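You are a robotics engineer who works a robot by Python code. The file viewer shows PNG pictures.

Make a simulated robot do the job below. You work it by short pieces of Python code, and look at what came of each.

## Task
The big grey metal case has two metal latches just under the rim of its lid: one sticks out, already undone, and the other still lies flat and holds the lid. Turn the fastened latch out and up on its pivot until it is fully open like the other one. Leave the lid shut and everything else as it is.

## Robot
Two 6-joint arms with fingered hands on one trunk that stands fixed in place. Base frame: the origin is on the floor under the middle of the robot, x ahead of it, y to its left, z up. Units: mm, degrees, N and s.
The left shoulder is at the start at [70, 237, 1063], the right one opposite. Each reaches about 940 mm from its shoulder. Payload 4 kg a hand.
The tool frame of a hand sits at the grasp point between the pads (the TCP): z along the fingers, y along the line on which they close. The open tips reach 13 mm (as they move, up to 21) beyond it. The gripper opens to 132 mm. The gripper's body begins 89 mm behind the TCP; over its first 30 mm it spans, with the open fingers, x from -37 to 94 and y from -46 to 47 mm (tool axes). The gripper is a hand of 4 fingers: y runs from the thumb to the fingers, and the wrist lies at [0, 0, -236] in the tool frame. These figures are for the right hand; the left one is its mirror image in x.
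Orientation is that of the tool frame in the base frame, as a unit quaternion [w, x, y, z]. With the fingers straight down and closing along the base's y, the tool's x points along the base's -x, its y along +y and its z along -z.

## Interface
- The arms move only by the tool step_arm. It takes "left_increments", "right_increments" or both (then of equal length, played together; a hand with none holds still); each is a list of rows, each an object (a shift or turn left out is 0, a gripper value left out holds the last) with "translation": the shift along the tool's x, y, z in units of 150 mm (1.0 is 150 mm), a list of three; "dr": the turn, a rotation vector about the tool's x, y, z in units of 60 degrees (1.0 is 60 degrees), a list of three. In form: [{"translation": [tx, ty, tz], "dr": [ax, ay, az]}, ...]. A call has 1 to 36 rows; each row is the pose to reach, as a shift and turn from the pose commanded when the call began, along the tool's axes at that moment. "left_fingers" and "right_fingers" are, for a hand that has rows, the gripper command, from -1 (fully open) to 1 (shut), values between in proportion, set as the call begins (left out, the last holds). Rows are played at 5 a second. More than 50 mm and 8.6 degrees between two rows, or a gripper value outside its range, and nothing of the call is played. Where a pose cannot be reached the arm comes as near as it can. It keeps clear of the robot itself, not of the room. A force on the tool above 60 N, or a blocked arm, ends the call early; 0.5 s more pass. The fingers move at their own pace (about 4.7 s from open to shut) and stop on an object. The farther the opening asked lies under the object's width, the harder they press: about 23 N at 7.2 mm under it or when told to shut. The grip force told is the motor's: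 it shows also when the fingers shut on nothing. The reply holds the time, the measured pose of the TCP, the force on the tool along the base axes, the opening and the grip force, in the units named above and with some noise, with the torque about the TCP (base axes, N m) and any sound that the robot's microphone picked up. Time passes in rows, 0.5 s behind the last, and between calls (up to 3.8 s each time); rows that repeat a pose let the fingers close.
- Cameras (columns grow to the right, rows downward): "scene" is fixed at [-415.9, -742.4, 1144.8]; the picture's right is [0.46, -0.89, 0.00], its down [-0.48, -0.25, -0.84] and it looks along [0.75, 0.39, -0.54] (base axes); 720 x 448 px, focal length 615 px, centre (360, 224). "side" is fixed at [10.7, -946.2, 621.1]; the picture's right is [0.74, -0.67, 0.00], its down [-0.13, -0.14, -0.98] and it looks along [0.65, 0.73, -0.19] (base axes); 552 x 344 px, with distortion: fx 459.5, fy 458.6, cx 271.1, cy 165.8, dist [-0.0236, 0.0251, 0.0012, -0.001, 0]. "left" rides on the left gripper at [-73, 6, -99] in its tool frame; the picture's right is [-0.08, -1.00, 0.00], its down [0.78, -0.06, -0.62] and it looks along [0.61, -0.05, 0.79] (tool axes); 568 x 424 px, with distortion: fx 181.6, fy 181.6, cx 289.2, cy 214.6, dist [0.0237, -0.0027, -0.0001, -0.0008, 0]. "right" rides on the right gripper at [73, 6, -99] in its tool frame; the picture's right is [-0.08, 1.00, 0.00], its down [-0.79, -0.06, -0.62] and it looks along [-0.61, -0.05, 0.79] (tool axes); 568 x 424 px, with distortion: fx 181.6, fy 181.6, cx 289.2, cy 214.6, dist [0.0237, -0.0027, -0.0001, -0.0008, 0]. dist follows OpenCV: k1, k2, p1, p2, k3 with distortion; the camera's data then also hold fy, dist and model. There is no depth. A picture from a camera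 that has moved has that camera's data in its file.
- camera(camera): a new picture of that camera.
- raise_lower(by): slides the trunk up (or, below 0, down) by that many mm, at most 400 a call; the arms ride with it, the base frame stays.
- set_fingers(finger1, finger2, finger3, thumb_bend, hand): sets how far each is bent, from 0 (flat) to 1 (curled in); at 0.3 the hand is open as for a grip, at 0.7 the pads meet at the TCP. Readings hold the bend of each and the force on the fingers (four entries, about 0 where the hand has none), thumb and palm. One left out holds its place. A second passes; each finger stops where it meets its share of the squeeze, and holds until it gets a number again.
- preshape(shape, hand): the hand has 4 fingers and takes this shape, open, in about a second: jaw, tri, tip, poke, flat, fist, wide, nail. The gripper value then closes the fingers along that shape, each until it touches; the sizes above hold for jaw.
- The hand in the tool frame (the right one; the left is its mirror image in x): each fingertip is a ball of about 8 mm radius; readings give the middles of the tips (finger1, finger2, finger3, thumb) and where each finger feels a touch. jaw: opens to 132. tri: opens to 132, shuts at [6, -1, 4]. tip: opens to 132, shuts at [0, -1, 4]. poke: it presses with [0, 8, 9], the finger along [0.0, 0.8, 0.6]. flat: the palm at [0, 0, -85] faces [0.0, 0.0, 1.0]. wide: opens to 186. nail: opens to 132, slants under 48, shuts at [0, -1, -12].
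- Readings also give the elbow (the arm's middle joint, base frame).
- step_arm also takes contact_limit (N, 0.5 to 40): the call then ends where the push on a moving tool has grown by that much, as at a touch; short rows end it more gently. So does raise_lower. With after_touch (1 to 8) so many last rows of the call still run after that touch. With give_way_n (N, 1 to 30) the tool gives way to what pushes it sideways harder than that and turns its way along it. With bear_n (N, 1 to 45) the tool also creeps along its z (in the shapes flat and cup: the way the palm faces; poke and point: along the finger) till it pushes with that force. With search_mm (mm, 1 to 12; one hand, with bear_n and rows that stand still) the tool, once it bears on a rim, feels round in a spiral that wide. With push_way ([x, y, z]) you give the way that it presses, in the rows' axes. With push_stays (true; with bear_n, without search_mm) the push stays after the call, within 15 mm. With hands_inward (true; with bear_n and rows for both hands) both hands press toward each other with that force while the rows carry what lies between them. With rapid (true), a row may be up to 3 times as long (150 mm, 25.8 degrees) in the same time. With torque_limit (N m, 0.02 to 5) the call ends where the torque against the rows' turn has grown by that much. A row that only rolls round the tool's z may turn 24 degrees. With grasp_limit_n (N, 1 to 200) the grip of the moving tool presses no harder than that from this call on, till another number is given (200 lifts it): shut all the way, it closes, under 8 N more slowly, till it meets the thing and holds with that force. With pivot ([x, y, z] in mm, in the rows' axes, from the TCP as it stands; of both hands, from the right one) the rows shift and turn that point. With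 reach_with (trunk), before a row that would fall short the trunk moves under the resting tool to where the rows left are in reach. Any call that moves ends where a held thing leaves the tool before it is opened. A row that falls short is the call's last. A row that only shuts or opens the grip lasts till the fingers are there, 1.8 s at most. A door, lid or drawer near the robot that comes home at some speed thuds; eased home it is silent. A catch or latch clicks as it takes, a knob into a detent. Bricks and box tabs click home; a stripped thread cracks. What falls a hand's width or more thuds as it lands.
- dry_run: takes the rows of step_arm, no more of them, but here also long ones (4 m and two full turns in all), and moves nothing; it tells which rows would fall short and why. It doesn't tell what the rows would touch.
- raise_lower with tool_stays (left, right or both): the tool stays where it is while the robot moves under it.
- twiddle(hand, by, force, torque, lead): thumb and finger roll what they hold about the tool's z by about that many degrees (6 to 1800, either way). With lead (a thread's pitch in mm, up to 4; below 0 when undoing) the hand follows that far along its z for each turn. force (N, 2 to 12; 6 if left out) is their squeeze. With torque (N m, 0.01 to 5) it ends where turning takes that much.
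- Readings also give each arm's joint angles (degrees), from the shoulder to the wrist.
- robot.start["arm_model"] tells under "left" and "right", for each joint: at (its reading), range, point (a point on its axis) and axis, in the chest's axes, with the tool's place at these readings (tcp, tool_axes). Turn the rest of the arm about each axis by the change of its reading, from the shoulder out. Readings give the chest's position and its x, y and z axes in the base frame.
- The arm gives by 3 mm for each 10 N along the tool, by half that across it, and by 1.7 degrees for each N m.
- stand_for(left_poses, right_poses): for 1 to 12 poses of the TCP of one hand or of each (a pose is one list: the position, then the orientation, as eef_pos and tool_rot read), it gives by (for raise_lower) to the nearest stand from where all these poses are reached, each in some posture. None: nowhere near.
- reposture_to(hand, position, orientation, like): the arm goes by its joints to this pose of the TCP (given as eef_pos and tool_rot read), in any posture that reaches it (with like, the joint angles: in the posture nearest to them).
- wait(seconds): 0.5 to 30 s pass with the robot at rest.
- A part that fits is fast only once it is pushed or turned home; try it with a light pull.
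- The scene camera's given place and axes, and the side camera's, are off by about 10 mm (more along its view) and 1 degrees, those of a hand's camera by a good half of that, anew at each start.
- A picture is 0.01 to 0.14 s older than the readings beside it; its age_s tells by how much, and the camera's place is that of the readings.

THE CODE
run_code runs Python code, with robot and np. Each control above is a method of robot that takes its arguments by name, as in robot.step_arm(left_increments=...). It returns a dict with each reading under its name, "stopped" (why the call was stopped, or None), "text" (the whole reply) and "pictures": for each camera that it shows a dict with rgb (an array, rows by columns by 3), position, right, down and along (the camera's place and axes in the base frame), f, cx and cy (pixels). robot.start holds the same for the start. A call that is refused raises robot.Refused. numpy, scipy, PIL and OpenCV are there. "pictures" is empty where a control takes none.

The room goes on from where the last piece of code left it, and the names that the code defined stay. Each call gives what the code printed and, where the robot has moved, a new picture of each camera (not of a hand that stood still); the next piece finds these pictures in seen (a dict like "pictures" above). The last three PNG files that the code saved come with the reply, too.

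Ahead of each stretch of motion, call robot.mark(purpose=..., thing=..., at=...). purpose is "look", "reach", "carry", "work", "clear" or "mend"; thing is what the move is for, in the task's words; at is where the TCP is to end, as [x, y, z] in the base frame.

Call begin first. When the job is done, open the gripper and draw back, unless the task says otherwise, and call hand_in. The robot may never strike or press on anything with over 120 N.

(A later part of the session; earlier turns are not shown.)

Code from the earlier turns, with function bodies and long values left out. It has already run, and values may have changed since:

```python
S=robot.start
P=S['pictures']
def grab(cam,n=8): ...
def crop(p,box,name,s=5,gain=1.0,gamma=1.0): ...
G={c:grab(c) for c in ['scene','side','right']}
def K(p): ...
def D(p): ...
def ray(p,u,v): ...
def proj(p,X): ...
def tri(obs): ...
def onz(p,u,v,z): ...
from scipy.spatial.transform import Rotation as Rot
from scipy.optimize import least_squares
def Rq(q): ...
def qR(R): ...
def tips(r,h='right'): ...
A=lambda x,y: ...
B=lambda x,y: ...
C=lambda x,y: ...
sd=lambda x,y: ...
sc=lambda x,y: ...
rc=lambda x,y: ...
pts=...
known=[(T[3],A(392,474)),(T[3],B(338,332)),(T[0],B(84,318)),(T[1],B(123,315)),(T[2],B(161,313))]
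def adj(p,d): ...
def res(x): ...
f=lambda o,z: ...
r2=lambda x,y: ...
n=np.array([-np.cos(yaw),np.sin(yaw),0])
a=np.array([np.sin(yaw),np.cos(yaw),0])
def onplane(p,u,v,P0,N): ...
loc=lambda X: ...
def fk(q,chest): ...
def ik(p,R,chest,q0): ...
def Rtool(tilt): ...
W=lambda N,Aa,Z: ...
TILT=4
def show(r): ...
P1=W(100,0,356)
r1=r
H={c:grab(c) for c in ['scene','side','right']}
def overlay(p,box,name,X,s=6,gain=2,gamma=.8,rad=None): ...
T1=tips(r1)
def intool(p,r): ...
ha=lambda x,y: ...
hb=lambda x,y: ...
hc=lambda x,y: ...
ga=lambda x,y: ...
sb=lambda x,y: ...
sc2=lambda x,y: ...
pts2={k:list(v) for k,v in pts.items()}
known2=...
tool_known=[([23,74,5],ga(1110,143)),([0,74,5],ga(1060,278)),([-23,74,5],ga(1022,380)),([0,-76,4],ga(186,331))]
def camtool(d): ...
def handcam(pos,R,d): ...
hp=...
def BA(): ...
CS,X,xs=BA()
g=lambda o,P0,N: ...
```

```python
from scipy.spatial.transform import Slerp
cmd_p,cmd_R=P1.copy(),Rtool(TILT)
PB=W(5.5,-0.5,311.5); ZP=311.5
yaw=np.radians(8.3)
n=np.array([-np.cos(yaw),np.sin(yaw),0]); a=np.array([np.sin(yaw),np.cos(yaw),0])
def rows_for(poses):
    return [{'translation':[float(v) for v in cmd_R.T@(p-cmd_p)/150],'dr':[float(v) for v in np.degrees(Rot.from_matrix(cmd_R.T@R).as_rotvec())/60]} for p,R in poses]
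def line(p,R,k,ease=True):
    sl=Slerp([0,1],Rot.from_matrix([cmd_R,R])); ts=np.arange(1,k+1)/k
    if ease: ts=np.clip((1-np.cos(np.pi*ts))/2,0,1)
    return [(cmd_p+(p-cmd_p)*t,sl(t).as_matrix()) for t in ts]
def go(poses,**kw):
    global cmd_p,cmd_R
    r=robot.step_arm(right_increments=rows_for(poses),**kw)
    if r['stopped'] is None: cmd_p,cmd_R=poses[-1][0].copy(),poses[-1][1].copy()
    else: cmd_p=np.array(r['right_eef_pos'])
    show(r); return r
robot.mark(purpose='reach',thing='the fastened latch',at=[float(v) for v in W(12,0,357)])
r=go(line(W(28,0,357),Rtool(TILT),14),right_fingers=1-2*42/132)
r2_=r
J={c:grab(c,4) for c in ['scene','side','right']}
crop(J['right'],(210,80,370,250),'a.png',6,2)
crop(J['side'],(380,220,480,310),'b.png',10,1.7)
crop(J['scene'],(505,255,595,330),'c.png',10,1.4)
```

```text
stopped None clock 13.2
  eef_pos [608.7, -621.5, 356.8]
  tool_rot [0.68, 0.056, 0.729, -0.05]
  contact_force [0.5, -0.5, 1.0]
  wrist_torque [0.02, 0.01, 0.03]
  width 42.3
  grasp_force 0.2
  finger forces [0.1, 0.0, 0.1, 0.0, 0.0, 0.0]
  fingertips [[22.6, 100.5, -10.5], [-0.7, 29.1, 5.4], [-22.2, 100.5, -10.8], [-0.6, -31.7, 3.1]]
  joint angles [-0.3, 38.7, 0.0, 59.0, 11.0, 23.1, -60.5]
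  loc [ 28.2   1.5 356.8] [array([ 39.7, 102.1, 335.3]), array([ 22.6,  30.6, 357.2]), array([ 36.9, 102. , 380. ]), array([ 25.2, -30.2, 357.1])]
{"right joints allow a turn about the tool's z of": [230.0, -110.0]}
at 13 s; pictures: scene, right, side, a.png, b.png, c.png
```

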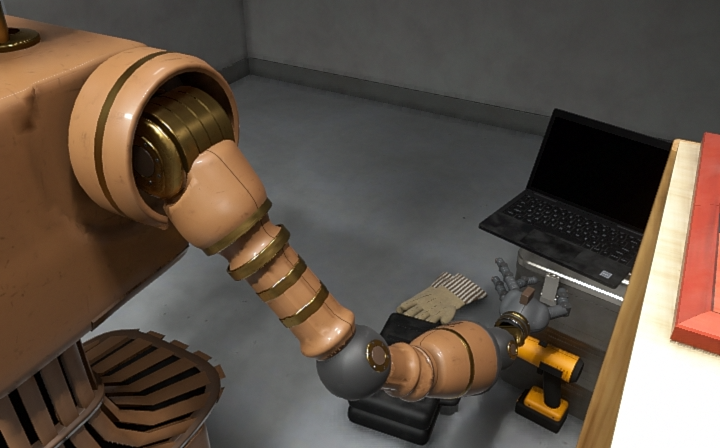

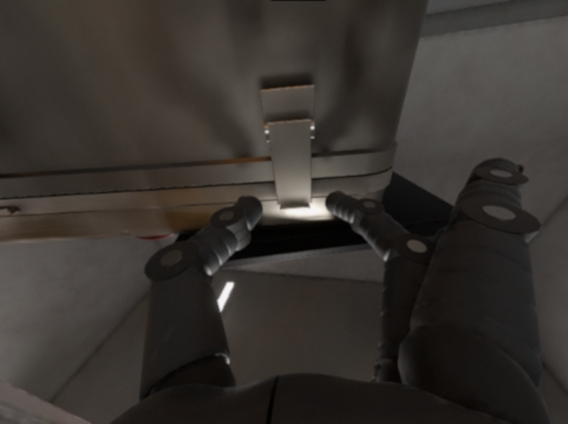

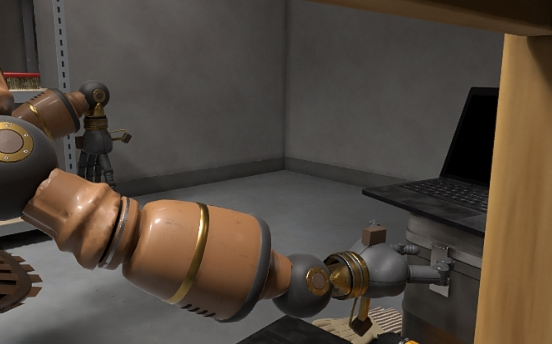

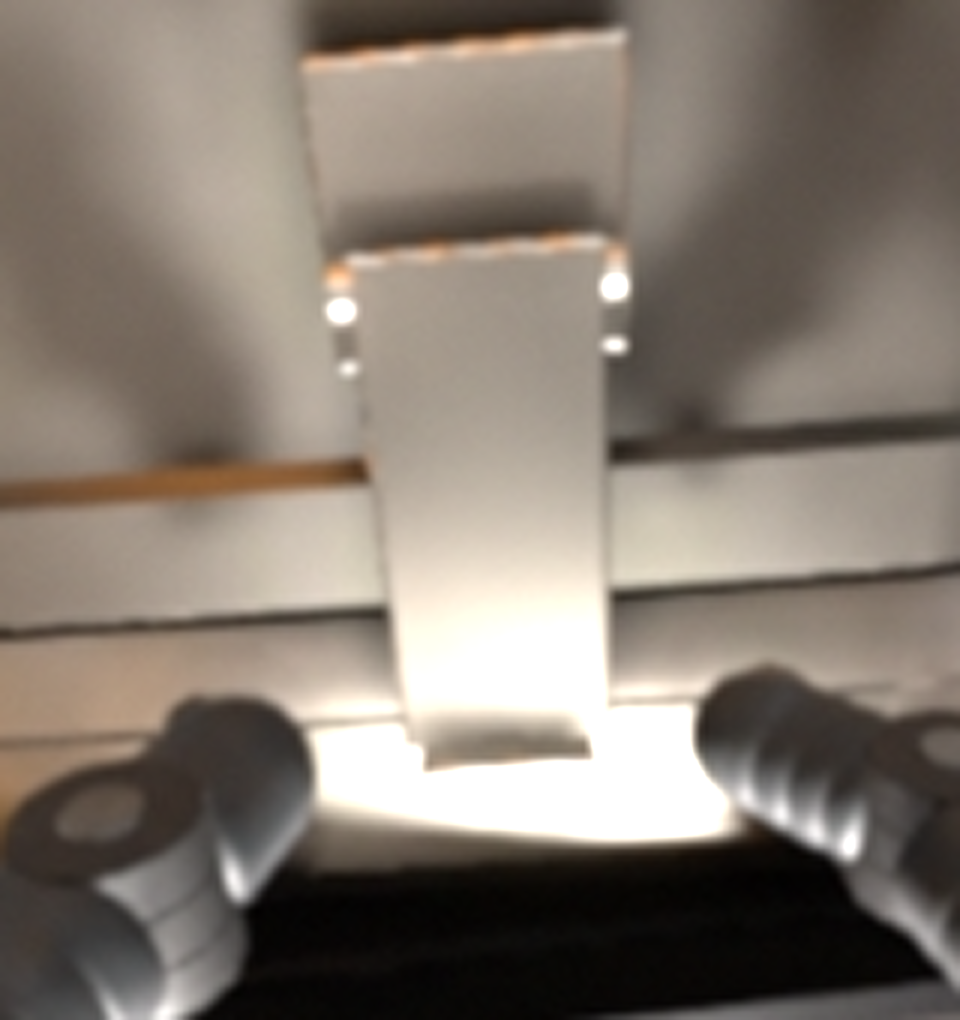

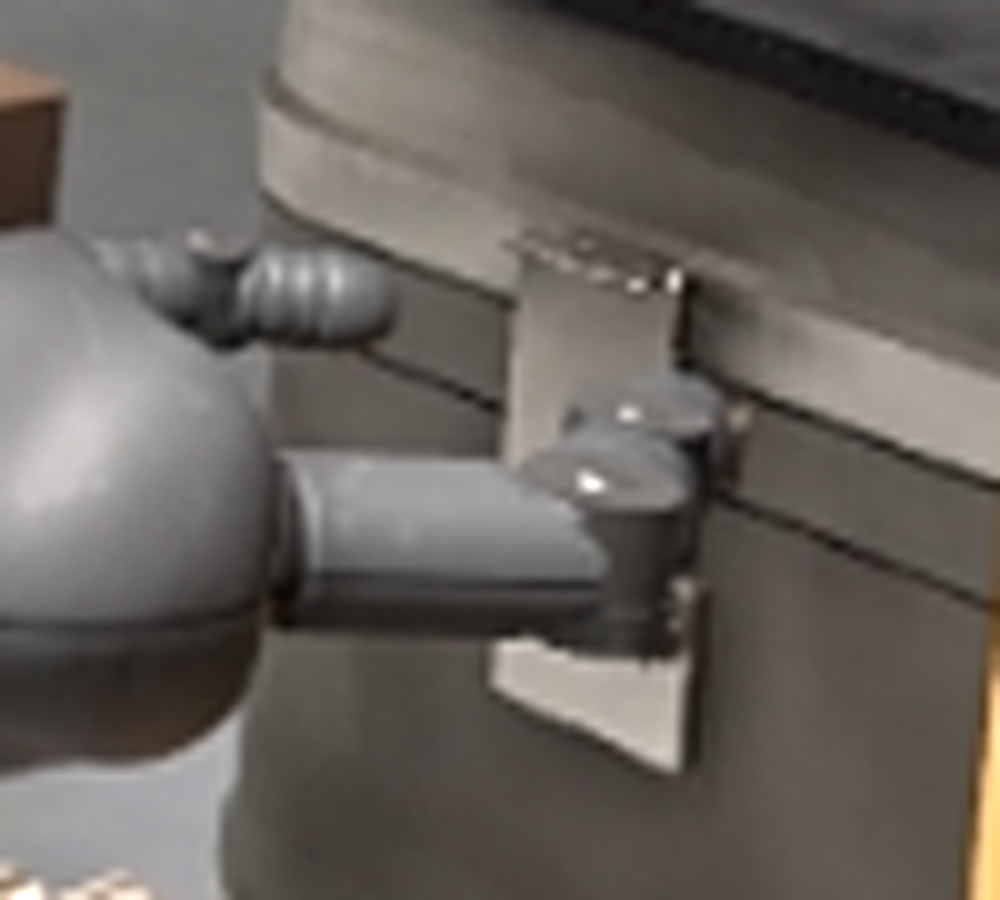

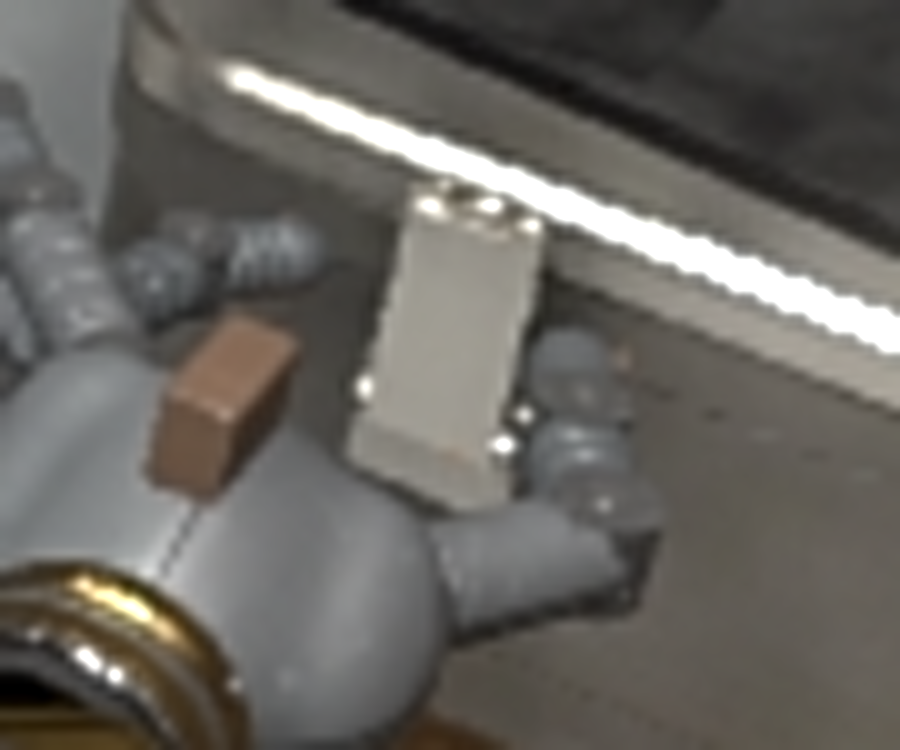

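```python
ja=lambda x,y:('r2',210+x/6-.5,80+y/6-.5)
js=lambda x,y:('scene',505+x/10-.5,255+y/10-.5)
hp['r2']=((np.array(r2_['right_eef_pos'])+cmd_p)/2,Rq(r2_['right_tool_rot']))
pts2['plateBL'].append(ja(626,37));pts2['plateBR'].append(ja(302,66));pts2['pinR'].append(ja(341,310));pts2['leverBR'].append(ja(350,263))
pts2['topR'].append(ja(408,738));pts2['topL'].append(ja(607,725))
pts2['pinL']=[ja(614,285),ha(505,385),js(365,386)]
pts2['leverBL']=[ja(606,240),ha(490,335)]
pts2['lipR']=[ja(427,768),ha(283,1003)];pts2['lipL']=[ja(592,755),ha(478,985)]
T2=tips(r2_); known2+=[(T2[1],js(283,252)),(T2[3],js(575,372))]
tool_known+=[([0,29,5],ja(765,735)),([0,-31.3,3.7],ja(238,768))]
CS,X,xs=BA()
```

```text
21.00713998070183 [[0.02, 2.2, -4.96, -0.47, 0.42, 0.49], [-5.08, 2.15, -3.1, 0.2, -0.14, -0.17], [-0.97, -4.53, 0.23, -0.13, 0.35, -0.09], [-0.21, 0.13, -0.04, 0.03, 0.06, -0.0], [1.09, -0.16, -0.1, -0.03, 0.06, 0.04], [-1.06, 0.03, -0.11, 0.04, -0.04, -0.01]]
topL [ 634.5 -613.4  365.5] [  3.8  13.3 365.5]
topR [ 631.2 -639.8  366. ] [  3.4 -13.3 366. ]
plateBL [ 642.1 -610.4  289.7] [ -3.2  17.3 289.7]
plateBR [ 637.4 -643.4  289.3] [ -3.4 -16.  289.3]
pinR [ 634.7 -641.7  311.9] [ -0.4 -14.7 311.9]
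lapFL [ 668.6 -453.7  416.1] [ -6.9 176.2 416.1]
lapBL [ 858.2 -503.6  421.7] [-201.7  154.2  421.7]
lapTL [ 926.2 -521.1  599.4] [-271.5  146.7  599.4]
drilltip [ 624.  -532.9  176.7] [ 25.9  91.4 176.7]
glove [ 939.3 -431.7   15.3] [-271.5  237.    15.3]
glove2 [1004.9 -277.6   -3.7] [-314.2  399.    -3.7]
drillsw [ 609.4 -639.5  208.2] [ 25.  -16.2 208.2]
leverBR [ 632.  -639.3  306.9] [  2.6 -12.8 306.9]
oplateBL [ 606.  -856.6  288.3] [  -3.1 -231.5  288.3]
oplateTL [ 606.4 -859.9  316.5] [  -3.9 -234.7  316.5]
catch [ 603.8 -877.5  358.9] [  -3.9 -252.5  358.9]
pinL [ 640.  -611.8  311.8] [ -1.4  15.7 311.8]
leverBL [ 633.8 -612.3  306.7] [  4.7  14.2 306.7]
lipR [ 638.5 -639.8  374.5] [ -4.  -12.3 374.5]
lipL [ 639.1 -616.   372.6] [ -1.1  11.4 372.6]
at 13 s; pictures: none, as the robot has not moved
```

```python
robot.mark(purpose='reach',thing='the fastened latch',at=[float(v) for v in W(5.5,0.5,357.5)])
r=go(line(W(5.5,0.5,357.5),Rtool(TILT),9),contact_limit=3)
print(r['text'])
J={c:grab(c,4) for c in ['scene','side','right']}
crop(J['right'],(210,80,370,250),'a.png',6,1.6)
crop(J['side'],(380,220,480,310),'b.png',10,1.7)
crop(J['scene'],(505,255,595,330),'c.png',10,1.4)
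```

```text
stopped None clock 15.2
  eef_pos [630.8, -625.7, 356.7]
  tool_rot [0.679, 0.056, 0.73, -0.049]
  contact_force [-0.4, -0.1, -0.1]
  wrist_torque [-0.03, 0.03, 0.01]
  width 42.3
  grasp_force 0.0
  finger forces [0.0, 0.0, 0.0, 0.0, 0.0, 0.1]
  fingertips [[22.6, 100.5, -10.5], [-0.7, 29.1, 5.4], [-22.2, 100.5, -10.8], [-0.6, -31.7, 3.1]]
  joint angles [4.9, 37.3, 0.0, 53.9, 3.4, 23.9, -55.5]
  loc [  5.7   0.5 356.7] [array([ 17.4, 101.2, 335.4]), array([  0.2,  29.6, 357.1]), array([ 14.5, 101. , 380.1]), array([  2.7, -31.2, 356.9])]
{"right joints allow a turn about the tool's z of": [220.0, -110.0]}
clock: 15.2
left_eef_pos: [458.3, 236.9, 333.1]
left_tool_rot: [0.0, 0.001, 1.0, 0.0]
left_contact_force: [0.0, -0.1, 0.2]
left_wrist_torque: [-0.04, 0.01, 0.0]
left_width: 132.0
left_grasp_force: 0.0
left_shape: jaw
left_bend: [0.3, 0.3, 0.3, 0.3]
left_finger forces: [0.1, 0.0, 0.0, 0.0, 0.0, 0.0]
left_fingertips: [[-23.2, 73.7, 4.7], [0.0, 73.6, 4.4], [23.6, 74.0, 5.5], [0.0, -75.9, 3.6]]
left_joint angles: [5.2, 0.0, 0.0, 108.7, 0.0, -113.8, 90.0]
left_elbow: [134.4, 234.6, 458.7]
right_eef_pos: [630.8, -625.7, 356.7]
right_tool_rot: [0.679, 0.056, 0.73, -0.049]
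right_contact_force: [-0.4, -0.1, -0.1]
right_wrist_torque: [-0.03, 0.03, 0.01]
right_width: 42.3
right_grasp_force: 0.0
right_shape: tip
right_bend: [0.02, 0.57, 0.01, 0.57]
right_finger forces: [0.0, 0.0, 0.0, 0.0, 0.0, 0.1]
right_fingertips: [[22.6, 100.5, -10.5], [-0.7, 29.1, 5.4], [-22.2, 100.5, -10.8], [-0.6, -31.7, 3.1]]
right_joint angles: [4.9, 37.3, 0.0, 53.9, 3.4, 23.9, -55.5]
right_elbow: [124.1, -453.6, 533.4]
right joints allow a turn about the tool's z of: [220.0, -110.0]
trunk travel left (down, up): [-295.0, 645.0]
chest position: [0.6, -0.4, 813.0]
chest axes: [[1.0, 0.0, -0.0003], [0.0, 1.0, 0.0001], [0.0003, -0.0001, 1.0]]
at 15 s; pictures: scene, right, side, a.png, b.png, c.png
```

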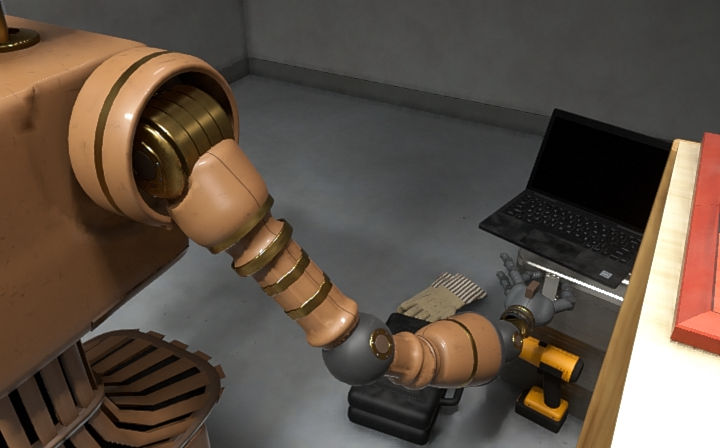

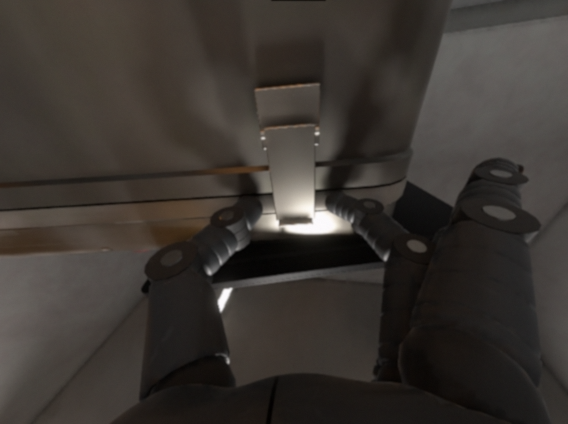

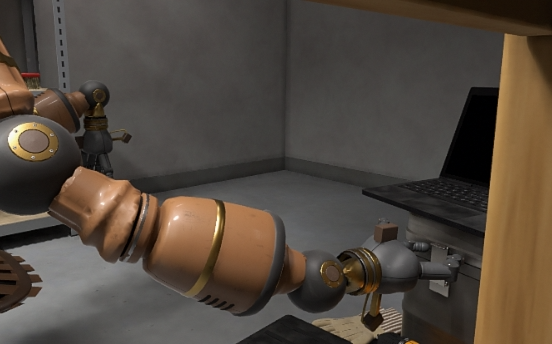

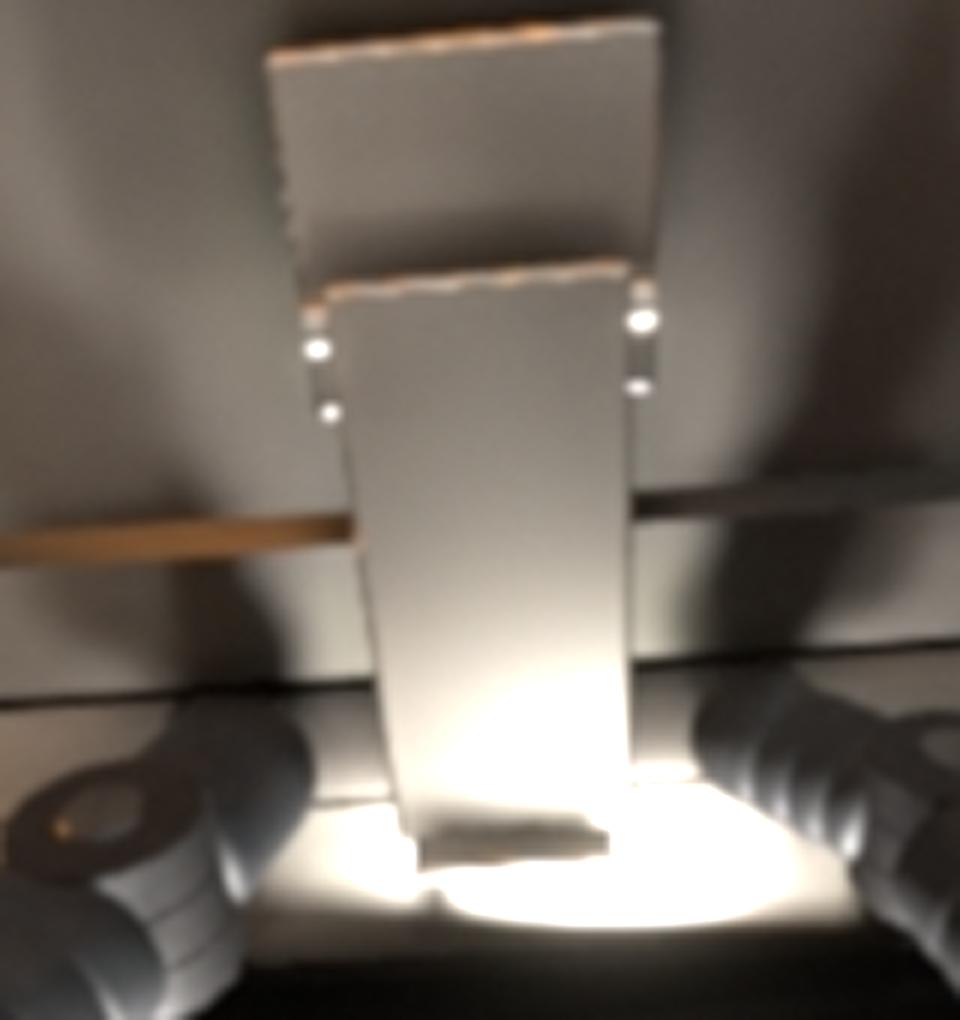

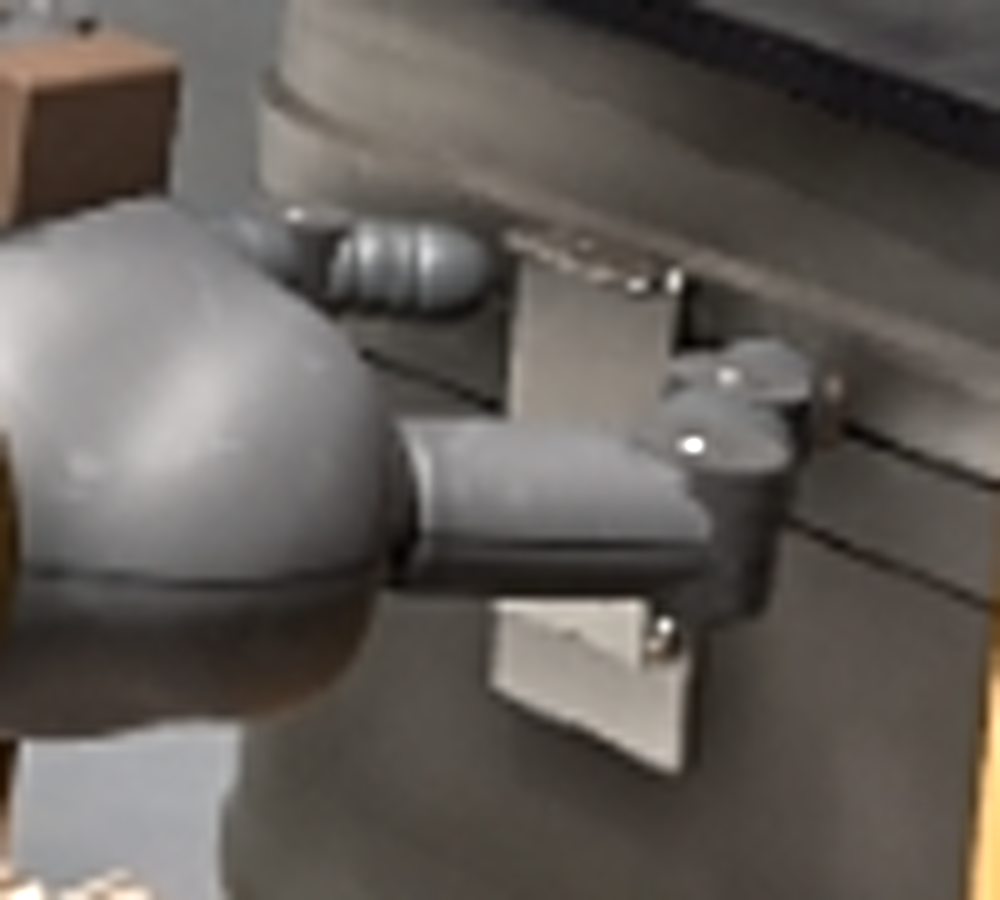

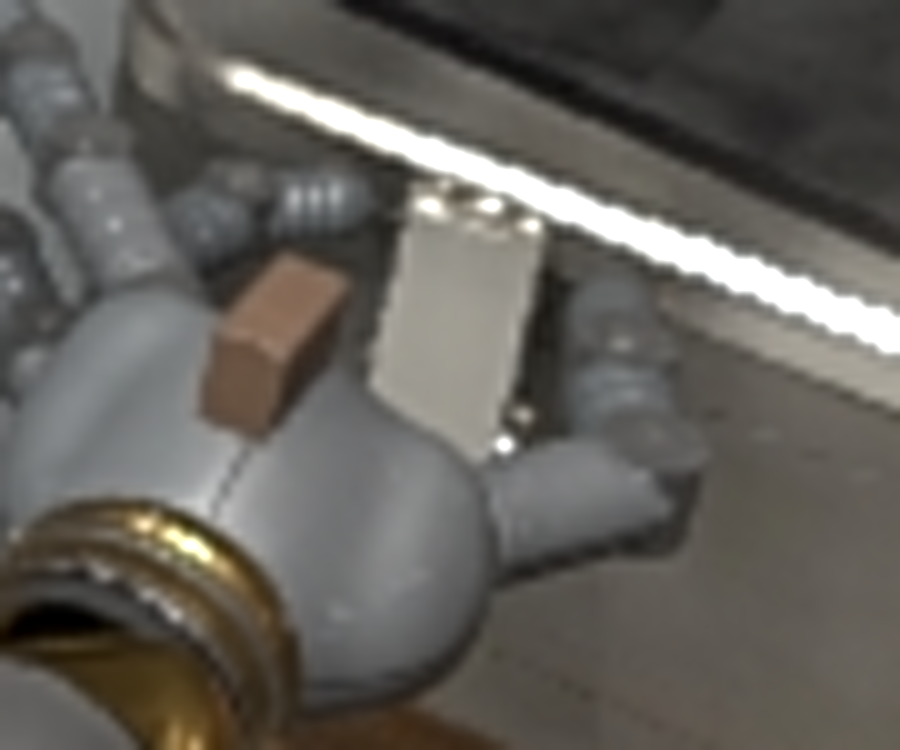

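```python
r3=r
ka=lambda x,y:('r3',210+x/6-.5,80+y/6-.5)
jd=lambda x,y:('side',380+x/10-.5,220+y/10-.5)
hp['r3']=((np.array(r3['right_eef_pos'])+cmd_p)/2,Rq(r3['right_tool_rot']))
for k,xy in dict(plateBL=(660,26),plateBR=(268,62),pinR=(317,348),pinL=(643,320),leverBR=(328,295),leverBL=(630,267),topR=(402,832),topL=(632,815),lipR=(420,868),lipL=(609,853)).items(): pts2[k].append(ka(*xy))
T3=tips(r3); known2+=[(T3[1],js(335,203)),(T3[3],js(608,315)),(T3[1],jd(447,268))]
CS,X,xs=BA()
print('seam',g(ka(340,685),W(-7,0,0),n),g(sd(560,412),W(-7,0,0),n),g(ka(340,685),W(-10,0,0),n),g(sd(560,412),W(-10,0,0),n))
```

```text
25.35309040600902 [[-1.38, 1.61, -4.83, -0.48, 0.37, 0.53], [-5.18, 1.98, -3.46, 0.2, -0.18, -0.16], [-0.87, -4.61, 0.18, -0.15, 0.31, -0.1], [-0.2, 0.17, -0.02, 0.03, 0.05, 0.0], [1.4, -0.12, -0.09, -0.03, 0.07, 0.05], [-0.89, 0.1, -0.09, 0.01, -0.04, -0.01], [-0.54, -0.12, -0.03, 0.03, -0.02, -0.01]]
topL [ 635.3 -613.   365.4] [  3.1  13.8 365.4]
topR [ 631.8 -639.7  366. ] [  2.7 -13.2 366. ]
plateBL [ 642.5 -610.3  289.8] [ -3.6  17.4 289.8]
plateBR [ 637.8 -643.3  289.4] [ -3.8 -15.9 289.4]
pinR [ 634.9 -641.8  311.9] [ -0.7 -14.8 311.9]
lapFL [ 669.  -453.4  416.3] [ -7.2 176.5 416.3]
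lapBL [ 858.9 -503.3  422. ] [-202.3  154.6  422. ]
lapTL [ 927.2 -520.7  599.9] [-272.4  147.3  599.9]
drilltip [ 624.8 -532.7  176.3] [ 25.1  91.7 176.3]
glove [ 941.  -431.2   14.6] [-273.1  237.8   14.6]
glove2 [1006.  -277.    -3.7] [-315.2  399.7   -3.7]
drillsw [ 610.2 -639.5  207.8] [ 24.2 -16.1 207.8]
leverBR [ 632.3 -639.3  307. ] [  2.3 -12.7 307. ]
oplateBL [ 606.4 -856.5  288.4] [  -3.4 -231.3  288.4]
oplateTL [ 606.8 -859.8  316.6] [  -4.3 -234.5  316.6]
catch [ 604.2 -877.4  359. ] [  -4.2 -252.4  359. ]
pinL [ 640.3 -611.6  311.9] [ -1.6  15.8 311.9]
leverBL [ 638.4 -612.6  307.2] [  0.1  14.6 307.2]
lipR [ 634.1 -638.6  372.3] [  0.6 -11.8 372.3]
lipL [ 636.5 -615.5  371.2] [  1.5  11.5 371.2]
seam [ -7.  -19.5 350.3] [ -7.  -21.1 351.2] [-10.  -20.  351.8] [-10.  -19.1 349.9]
at 15 s; pictures: none, as the robot has not moved
```

```python
robot.mark(purpose='reach',thing='the fastened latch',at=[float(v) for v in W(4.7,0.8,357.5)])
r=go(line(W(4.7,0.8,357.5),Rtool(TILT),2)+[(W(4.7,0.8,357.5),Rtool(TILT))]*4,right_fingers=1.0)
r4=r
J={c:grab(c,4) for c in ['scene','side','right']}
crop(J['right'],(210,80,370,250),'a.png',6,1.4)
```

```text
stopped None clock 17.9
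  eef_pos [626.5, -625.9, 356.9]
  tool_rot [0.681, 0.055, 0.729, -0.05]
  contact_force [-17.0, 3.5, 0.9]
  wrist_torque [-0.03, -0.07, -0.11]
  width 11.6
  grasp_force 0.1
  finger forces [0.1, 10.8, 0.0, 0.0, 7.6, 0.0]
  fingertips [[23.0, 102.4, -11.5], [-0.1, 0.9, 1.1], [-23.1, 102.6, -12.5], [-0.8, -15.5, 1.5]]
  joint angles [3.9, 37.6, 0.0, 54.7, 4.4, 23.9, -56.1]
  loc [ 10.   -0.3 356.9] [array([ 22.6, 102.2, 334.9]), array([  8.9,   0.6, 356.9]), array([ 20.5, 102.3, 381. ]), array([  8.5, -15.8, 357.6])]
{'left_mean force': [0.0, -0.02, -0.32], 'right_mean force': [-10.68, 0.36, 1.43], 'right_touch': [None, [-4.0, -3.1, 8.7], None, [-0.9, -13.4, 8.1]], "right joints allow a turn about the tool's z of": [220.0, -110.0]}
at 18 s; pictures: scene, right, side, a.png
```

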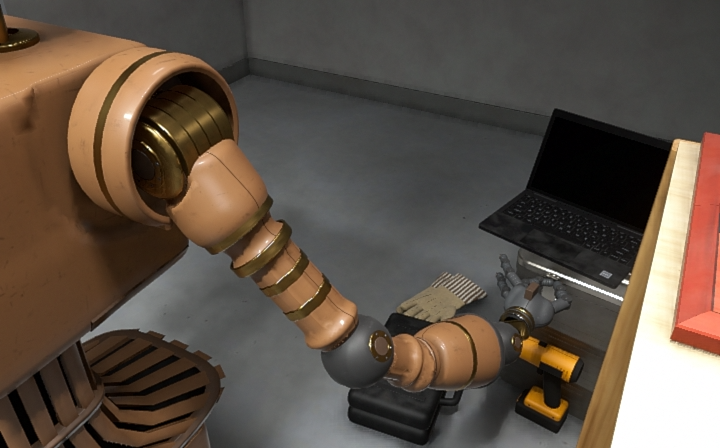

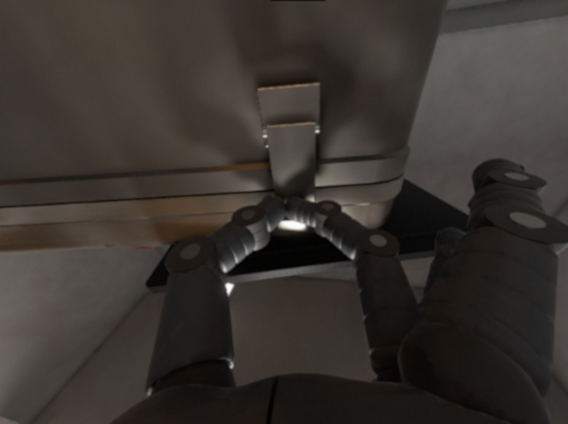

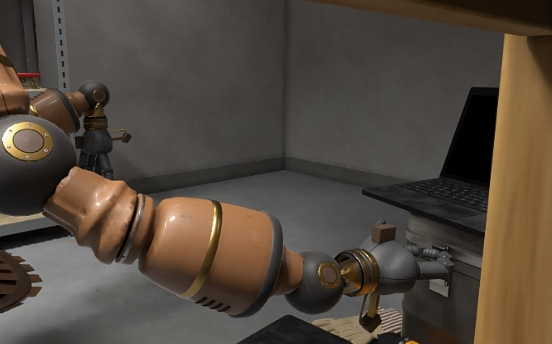

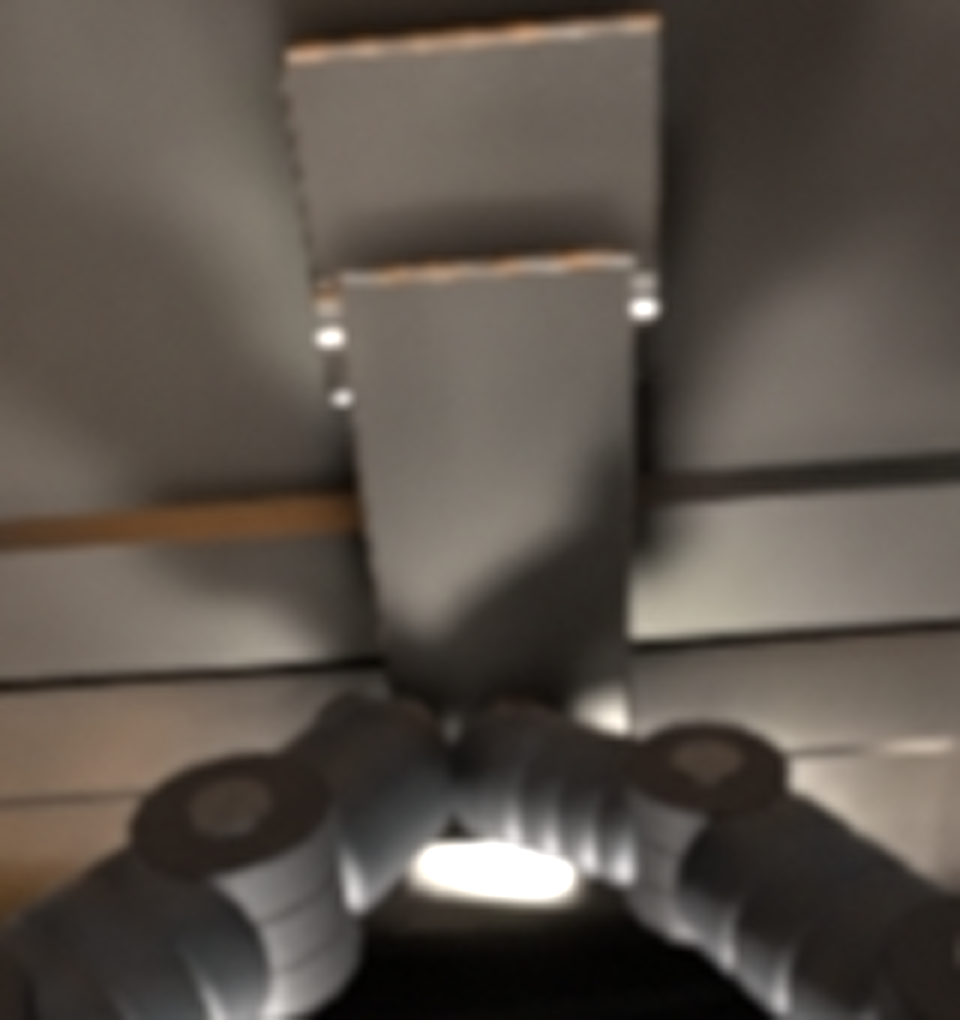

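```python
robot.mark(purpose='mend',thing='the fastened latch',at=[float(v) for v in W(20,0.5,357.5)])
r=go(line(W(20,0.5,357.5),Rtool(TILT),3),right_fingers=1-2*42/132)
r=robot.preshape(shape='nail',hand='right'); show(r)
robot.mark(purpose='reach',thing='the fastened latch',at=[float(v) for v in W(8,0.5,357.5)])
r=go(line(W(8,0.5,357.5),Rtool(TILT),14),right_fingers=1-2*40/132)
J={c:grab(c,4) for c in ['scene','side','right']}
crop(J['right'],(210,130,380,280),'a.png',6,2)
crop(J['side'],(380,220,480,310),'b.png',10,1.7)
crop(J['scene'],(505,255,595,330),'c.png',10,1.4)
```

```text
stopped None clock 19.0
  eef_pos [616.0, -624.6, 357.8]
  tool_rot [0.68, 0.053, 0.73, -0.048]
  contact_force [0.3, -0.5, 0.1]
  wrist_torque [0.0, 0.04, -0.01]
  width 43.6
  grasp_force 0.0
  finger forces [0.0, 0.1, 0.1, 0.1, 0.0, 0.0]
  fingertips [[23.0, 102.4, -11.5], [-0.1, 30.9, 4.3], [-21.9, 104.0, -12.0], [0.1, -30.9, 3.8]]
  joint angles [1.6, 38.4, 0.0, 57.0, 7.3, 23.7, -57.7]
  loc [ 20.5  -0.5 357.8] [array([ 33.8, 101.9, 335.9]), array([ 16.3,  30.4, 357.7]), array([ 31.1, 103.4, 380.7]), array([ 16.7, -31.4, 357.4])]
{"right joints allow a turn about the tool's z of": [230.0, -110.0]}
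stopped None clock 19.9
  eef_pos [615.9, -624.6, 357.8]
  tool_rot [0.679, 0.054, 0.73, -0.048]
  contact_force [0.1, 0.5, 0.8]
  wrist_torque [0.03, -0.01, 0.02]
  width 131.2
  grasp_force 0.1
  finger forces [0.1, 0.1, 0.0, 0.1, 0.1, 0.0]
  fingertips [[23.0, 102.4, -11.5], [-0.4, 73.3, 4.6], [-21.9, 104.0, -12.0], [0.1, -72.8, 4.7]]
  joint angles [1.6, 38.3, 0.0, 56.9, 7.3, 23.7, -57.7]
  loc [ 20.6  -0.5 357.8] [array([ 33.8, 102. , 336. ]), array([ 16. ,  72.8, 358.1]), array([ 31. , 103.4, 380.9]), array([ 15.9, -73.3, 357.1])]
{}
stopped None clock 25.1
  eef_pos [628.5, -625.9, 357.7]
  tool_rot [0.679, 0.055, 0.73, -0.049]
  contact_force [0.3, -0.5, 0.0]
  wrist_torque [-0.01, 0.03, -0.01]
  width 41.0
  grasp_force 0.0
  finger forces [0.1, 0.0, 0.0, 0.1, 0.1, 0.0]
  fingertips [[23.3, 103.0, -12.2], [0.0, 27.6, -10.5], [-23.1, 101.6, -10.6], [0.2, -29.7, -13.8]]
  joint angles [4.3, 37.5, 0.0, 54.5, 3.6, 23.9, -55.5]
  loc [  8.    0.  357.7] [array([ 21.6, 103.1, 335.7]), array([ 18.4,  27.6, 358.5]), array([ 16.6, 101.6, 381.8]), array([ 21.8, -29.7, 358.4])]
{"right joints allow a turn about the tool's z of": [230.0, -110.0]}
at 25 s; pictures: scene, right, side, a.png, b.png, c.png
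```

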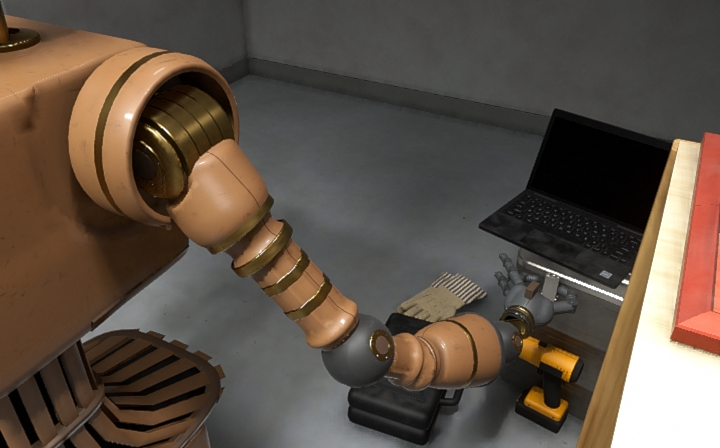

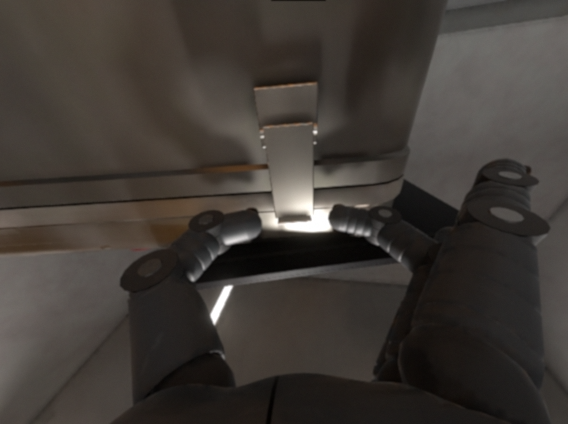

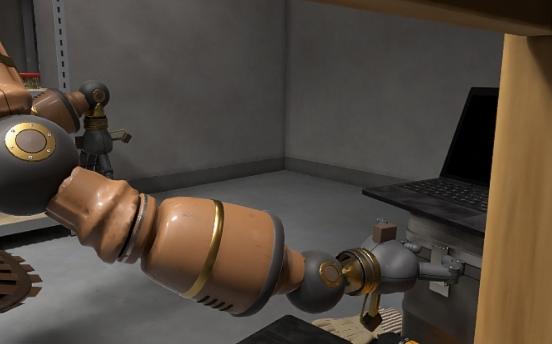

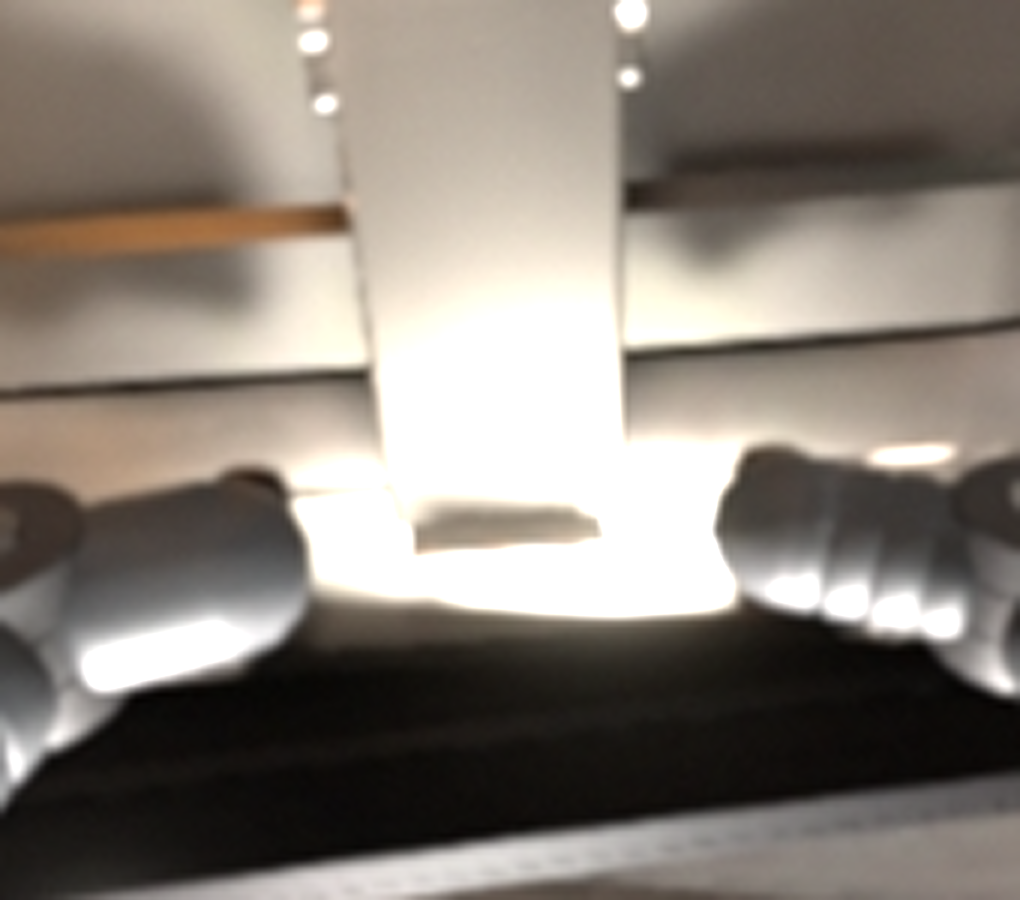

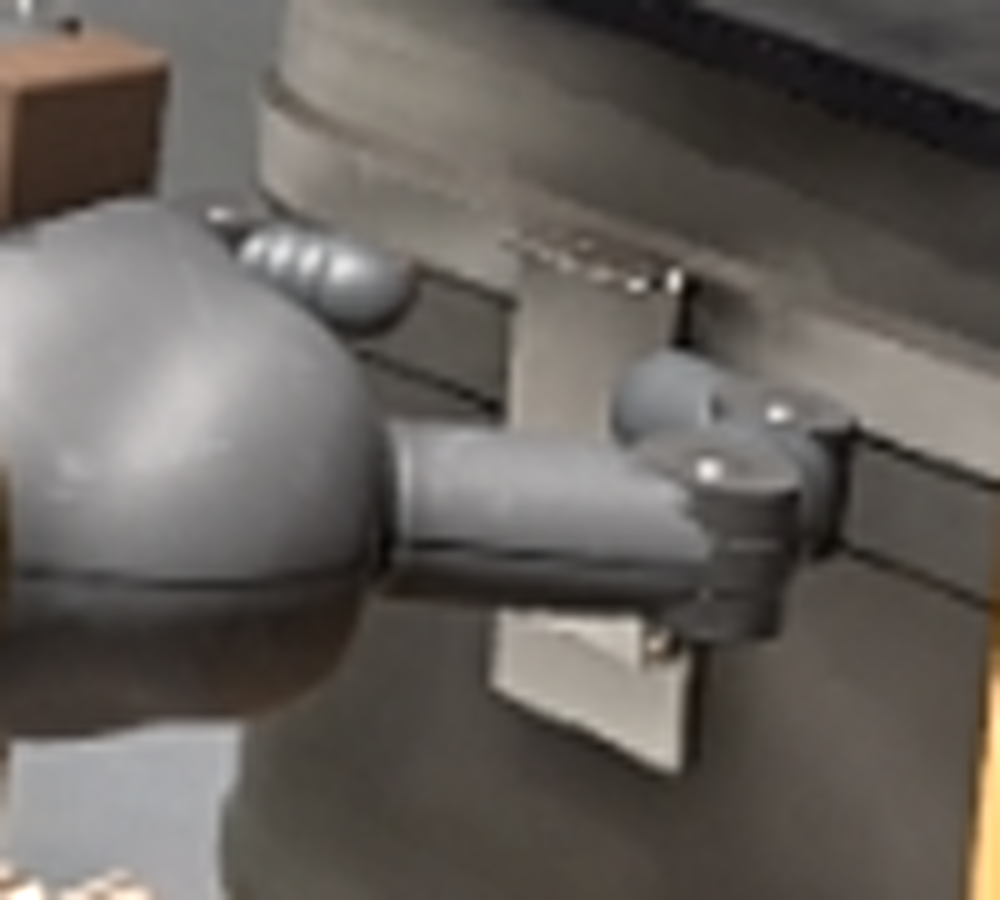

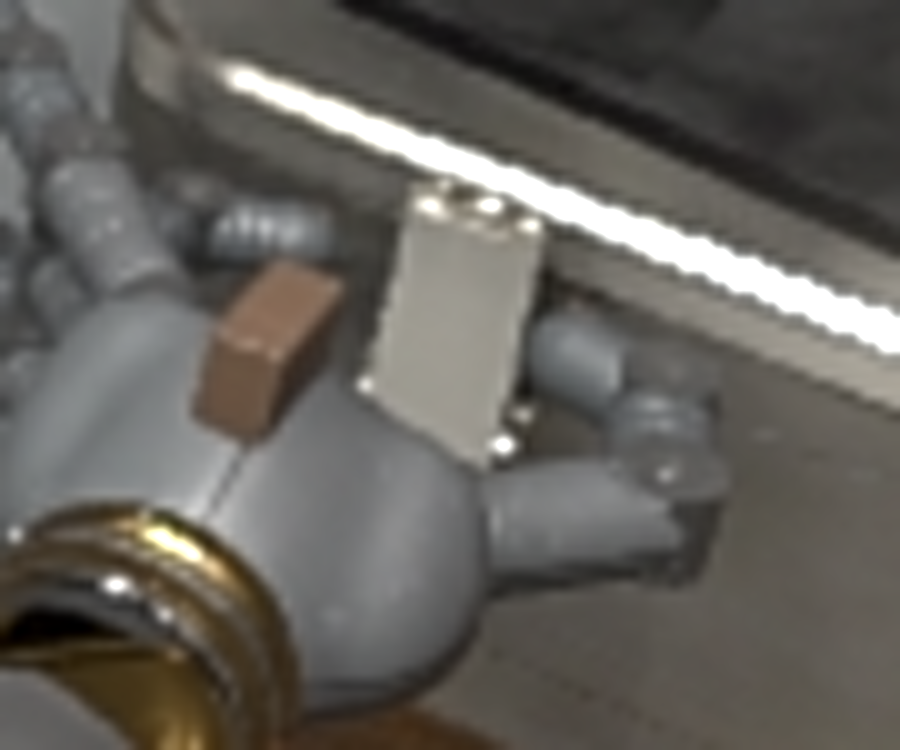

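```python
RG=Rtool(TILT)@Rot.from_rotvec([np.radians(-2),0,0]).as_matrix()
robot.mark(purpose='reach',thing='the fastened latch',at=[float(v) for v in W(-13,1.3,357.5)])
r=go(line(W(-9,1.3,357),RG,5,False)+[(W(-9-1.2*k,1.3,357),RG) for k in range(1,8)],contact_limit=3)
print(r['text'][:200])
J={c:grab(c,4) for c in ['scene','side','right']}
crop(J['right'],(210,130,380,280),'a.png',6,1.6)
crop(J['side'],(390,220,490,310),'b.png',10,1.7)
crop(J['scene'],(505,255,595,330),'c.png',10,1.4)
```

```text
stopped stopped in row 10 (right hand): the force on the tool changed by as much as was asked; the commanded pose now lies on the row's line, as far along as the tool got clock 27.6
  eef_pos [648.2, -628.4, 355.7]
  tool_rot [0.681, 0.041, 0.73, -0.035]
  contact_force [-2.4, 0.4, -0.9]
  wrist_torque [0.02, 0.0, -0.08]
  width 40.6
  grasp_force 0.1
  finger forces [0.0, 0.0, 0.0, 0.0, 2.2, 0.0]
  fingertips [[23.3, 103.0, -12.2], [0.0, 27.6, -10.5], [-23.1, 101.6, -10.6], [0.0, -29.7, -12.6]]
  joint angles [10.6, 36.4, 0.0, 46.4, -7.4, 28.2, -47.7]
  loc [-11.9   0.4 355.7] [array([  5.7, 102.9, 333.8]), array([ -0.4,  27.6, 356.6]), array([  0.8, 101.5, 380. ]), array([ -0.4, -29.8, 356.4])]
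{'right_touch': [None, None, None, [-1.5, -28.4, -4.0]], "right joints allow a turn about the tool's z of": [220.0, -120.0], 'stopped in row 10 (right hand)': "the force on the tool changed by as much as was asked; the commanded pose now lies on the row's line, as far along as the tool got"}
clock: 27.6
left_eef_pos: [458.3, 236.9, 333.2]
left_tool_rot: [0.0, 0.001, 1.0, 0.0]
left_contact_force: [0.2, 1.1, -0.9]
left_wrist_torque: [0.0, -0.04, 0.0]
left_width: 132.0
left_grasp_force: 0.0
at 28 s; pictures: scene, right, side, a.png, b.png, c.png
```

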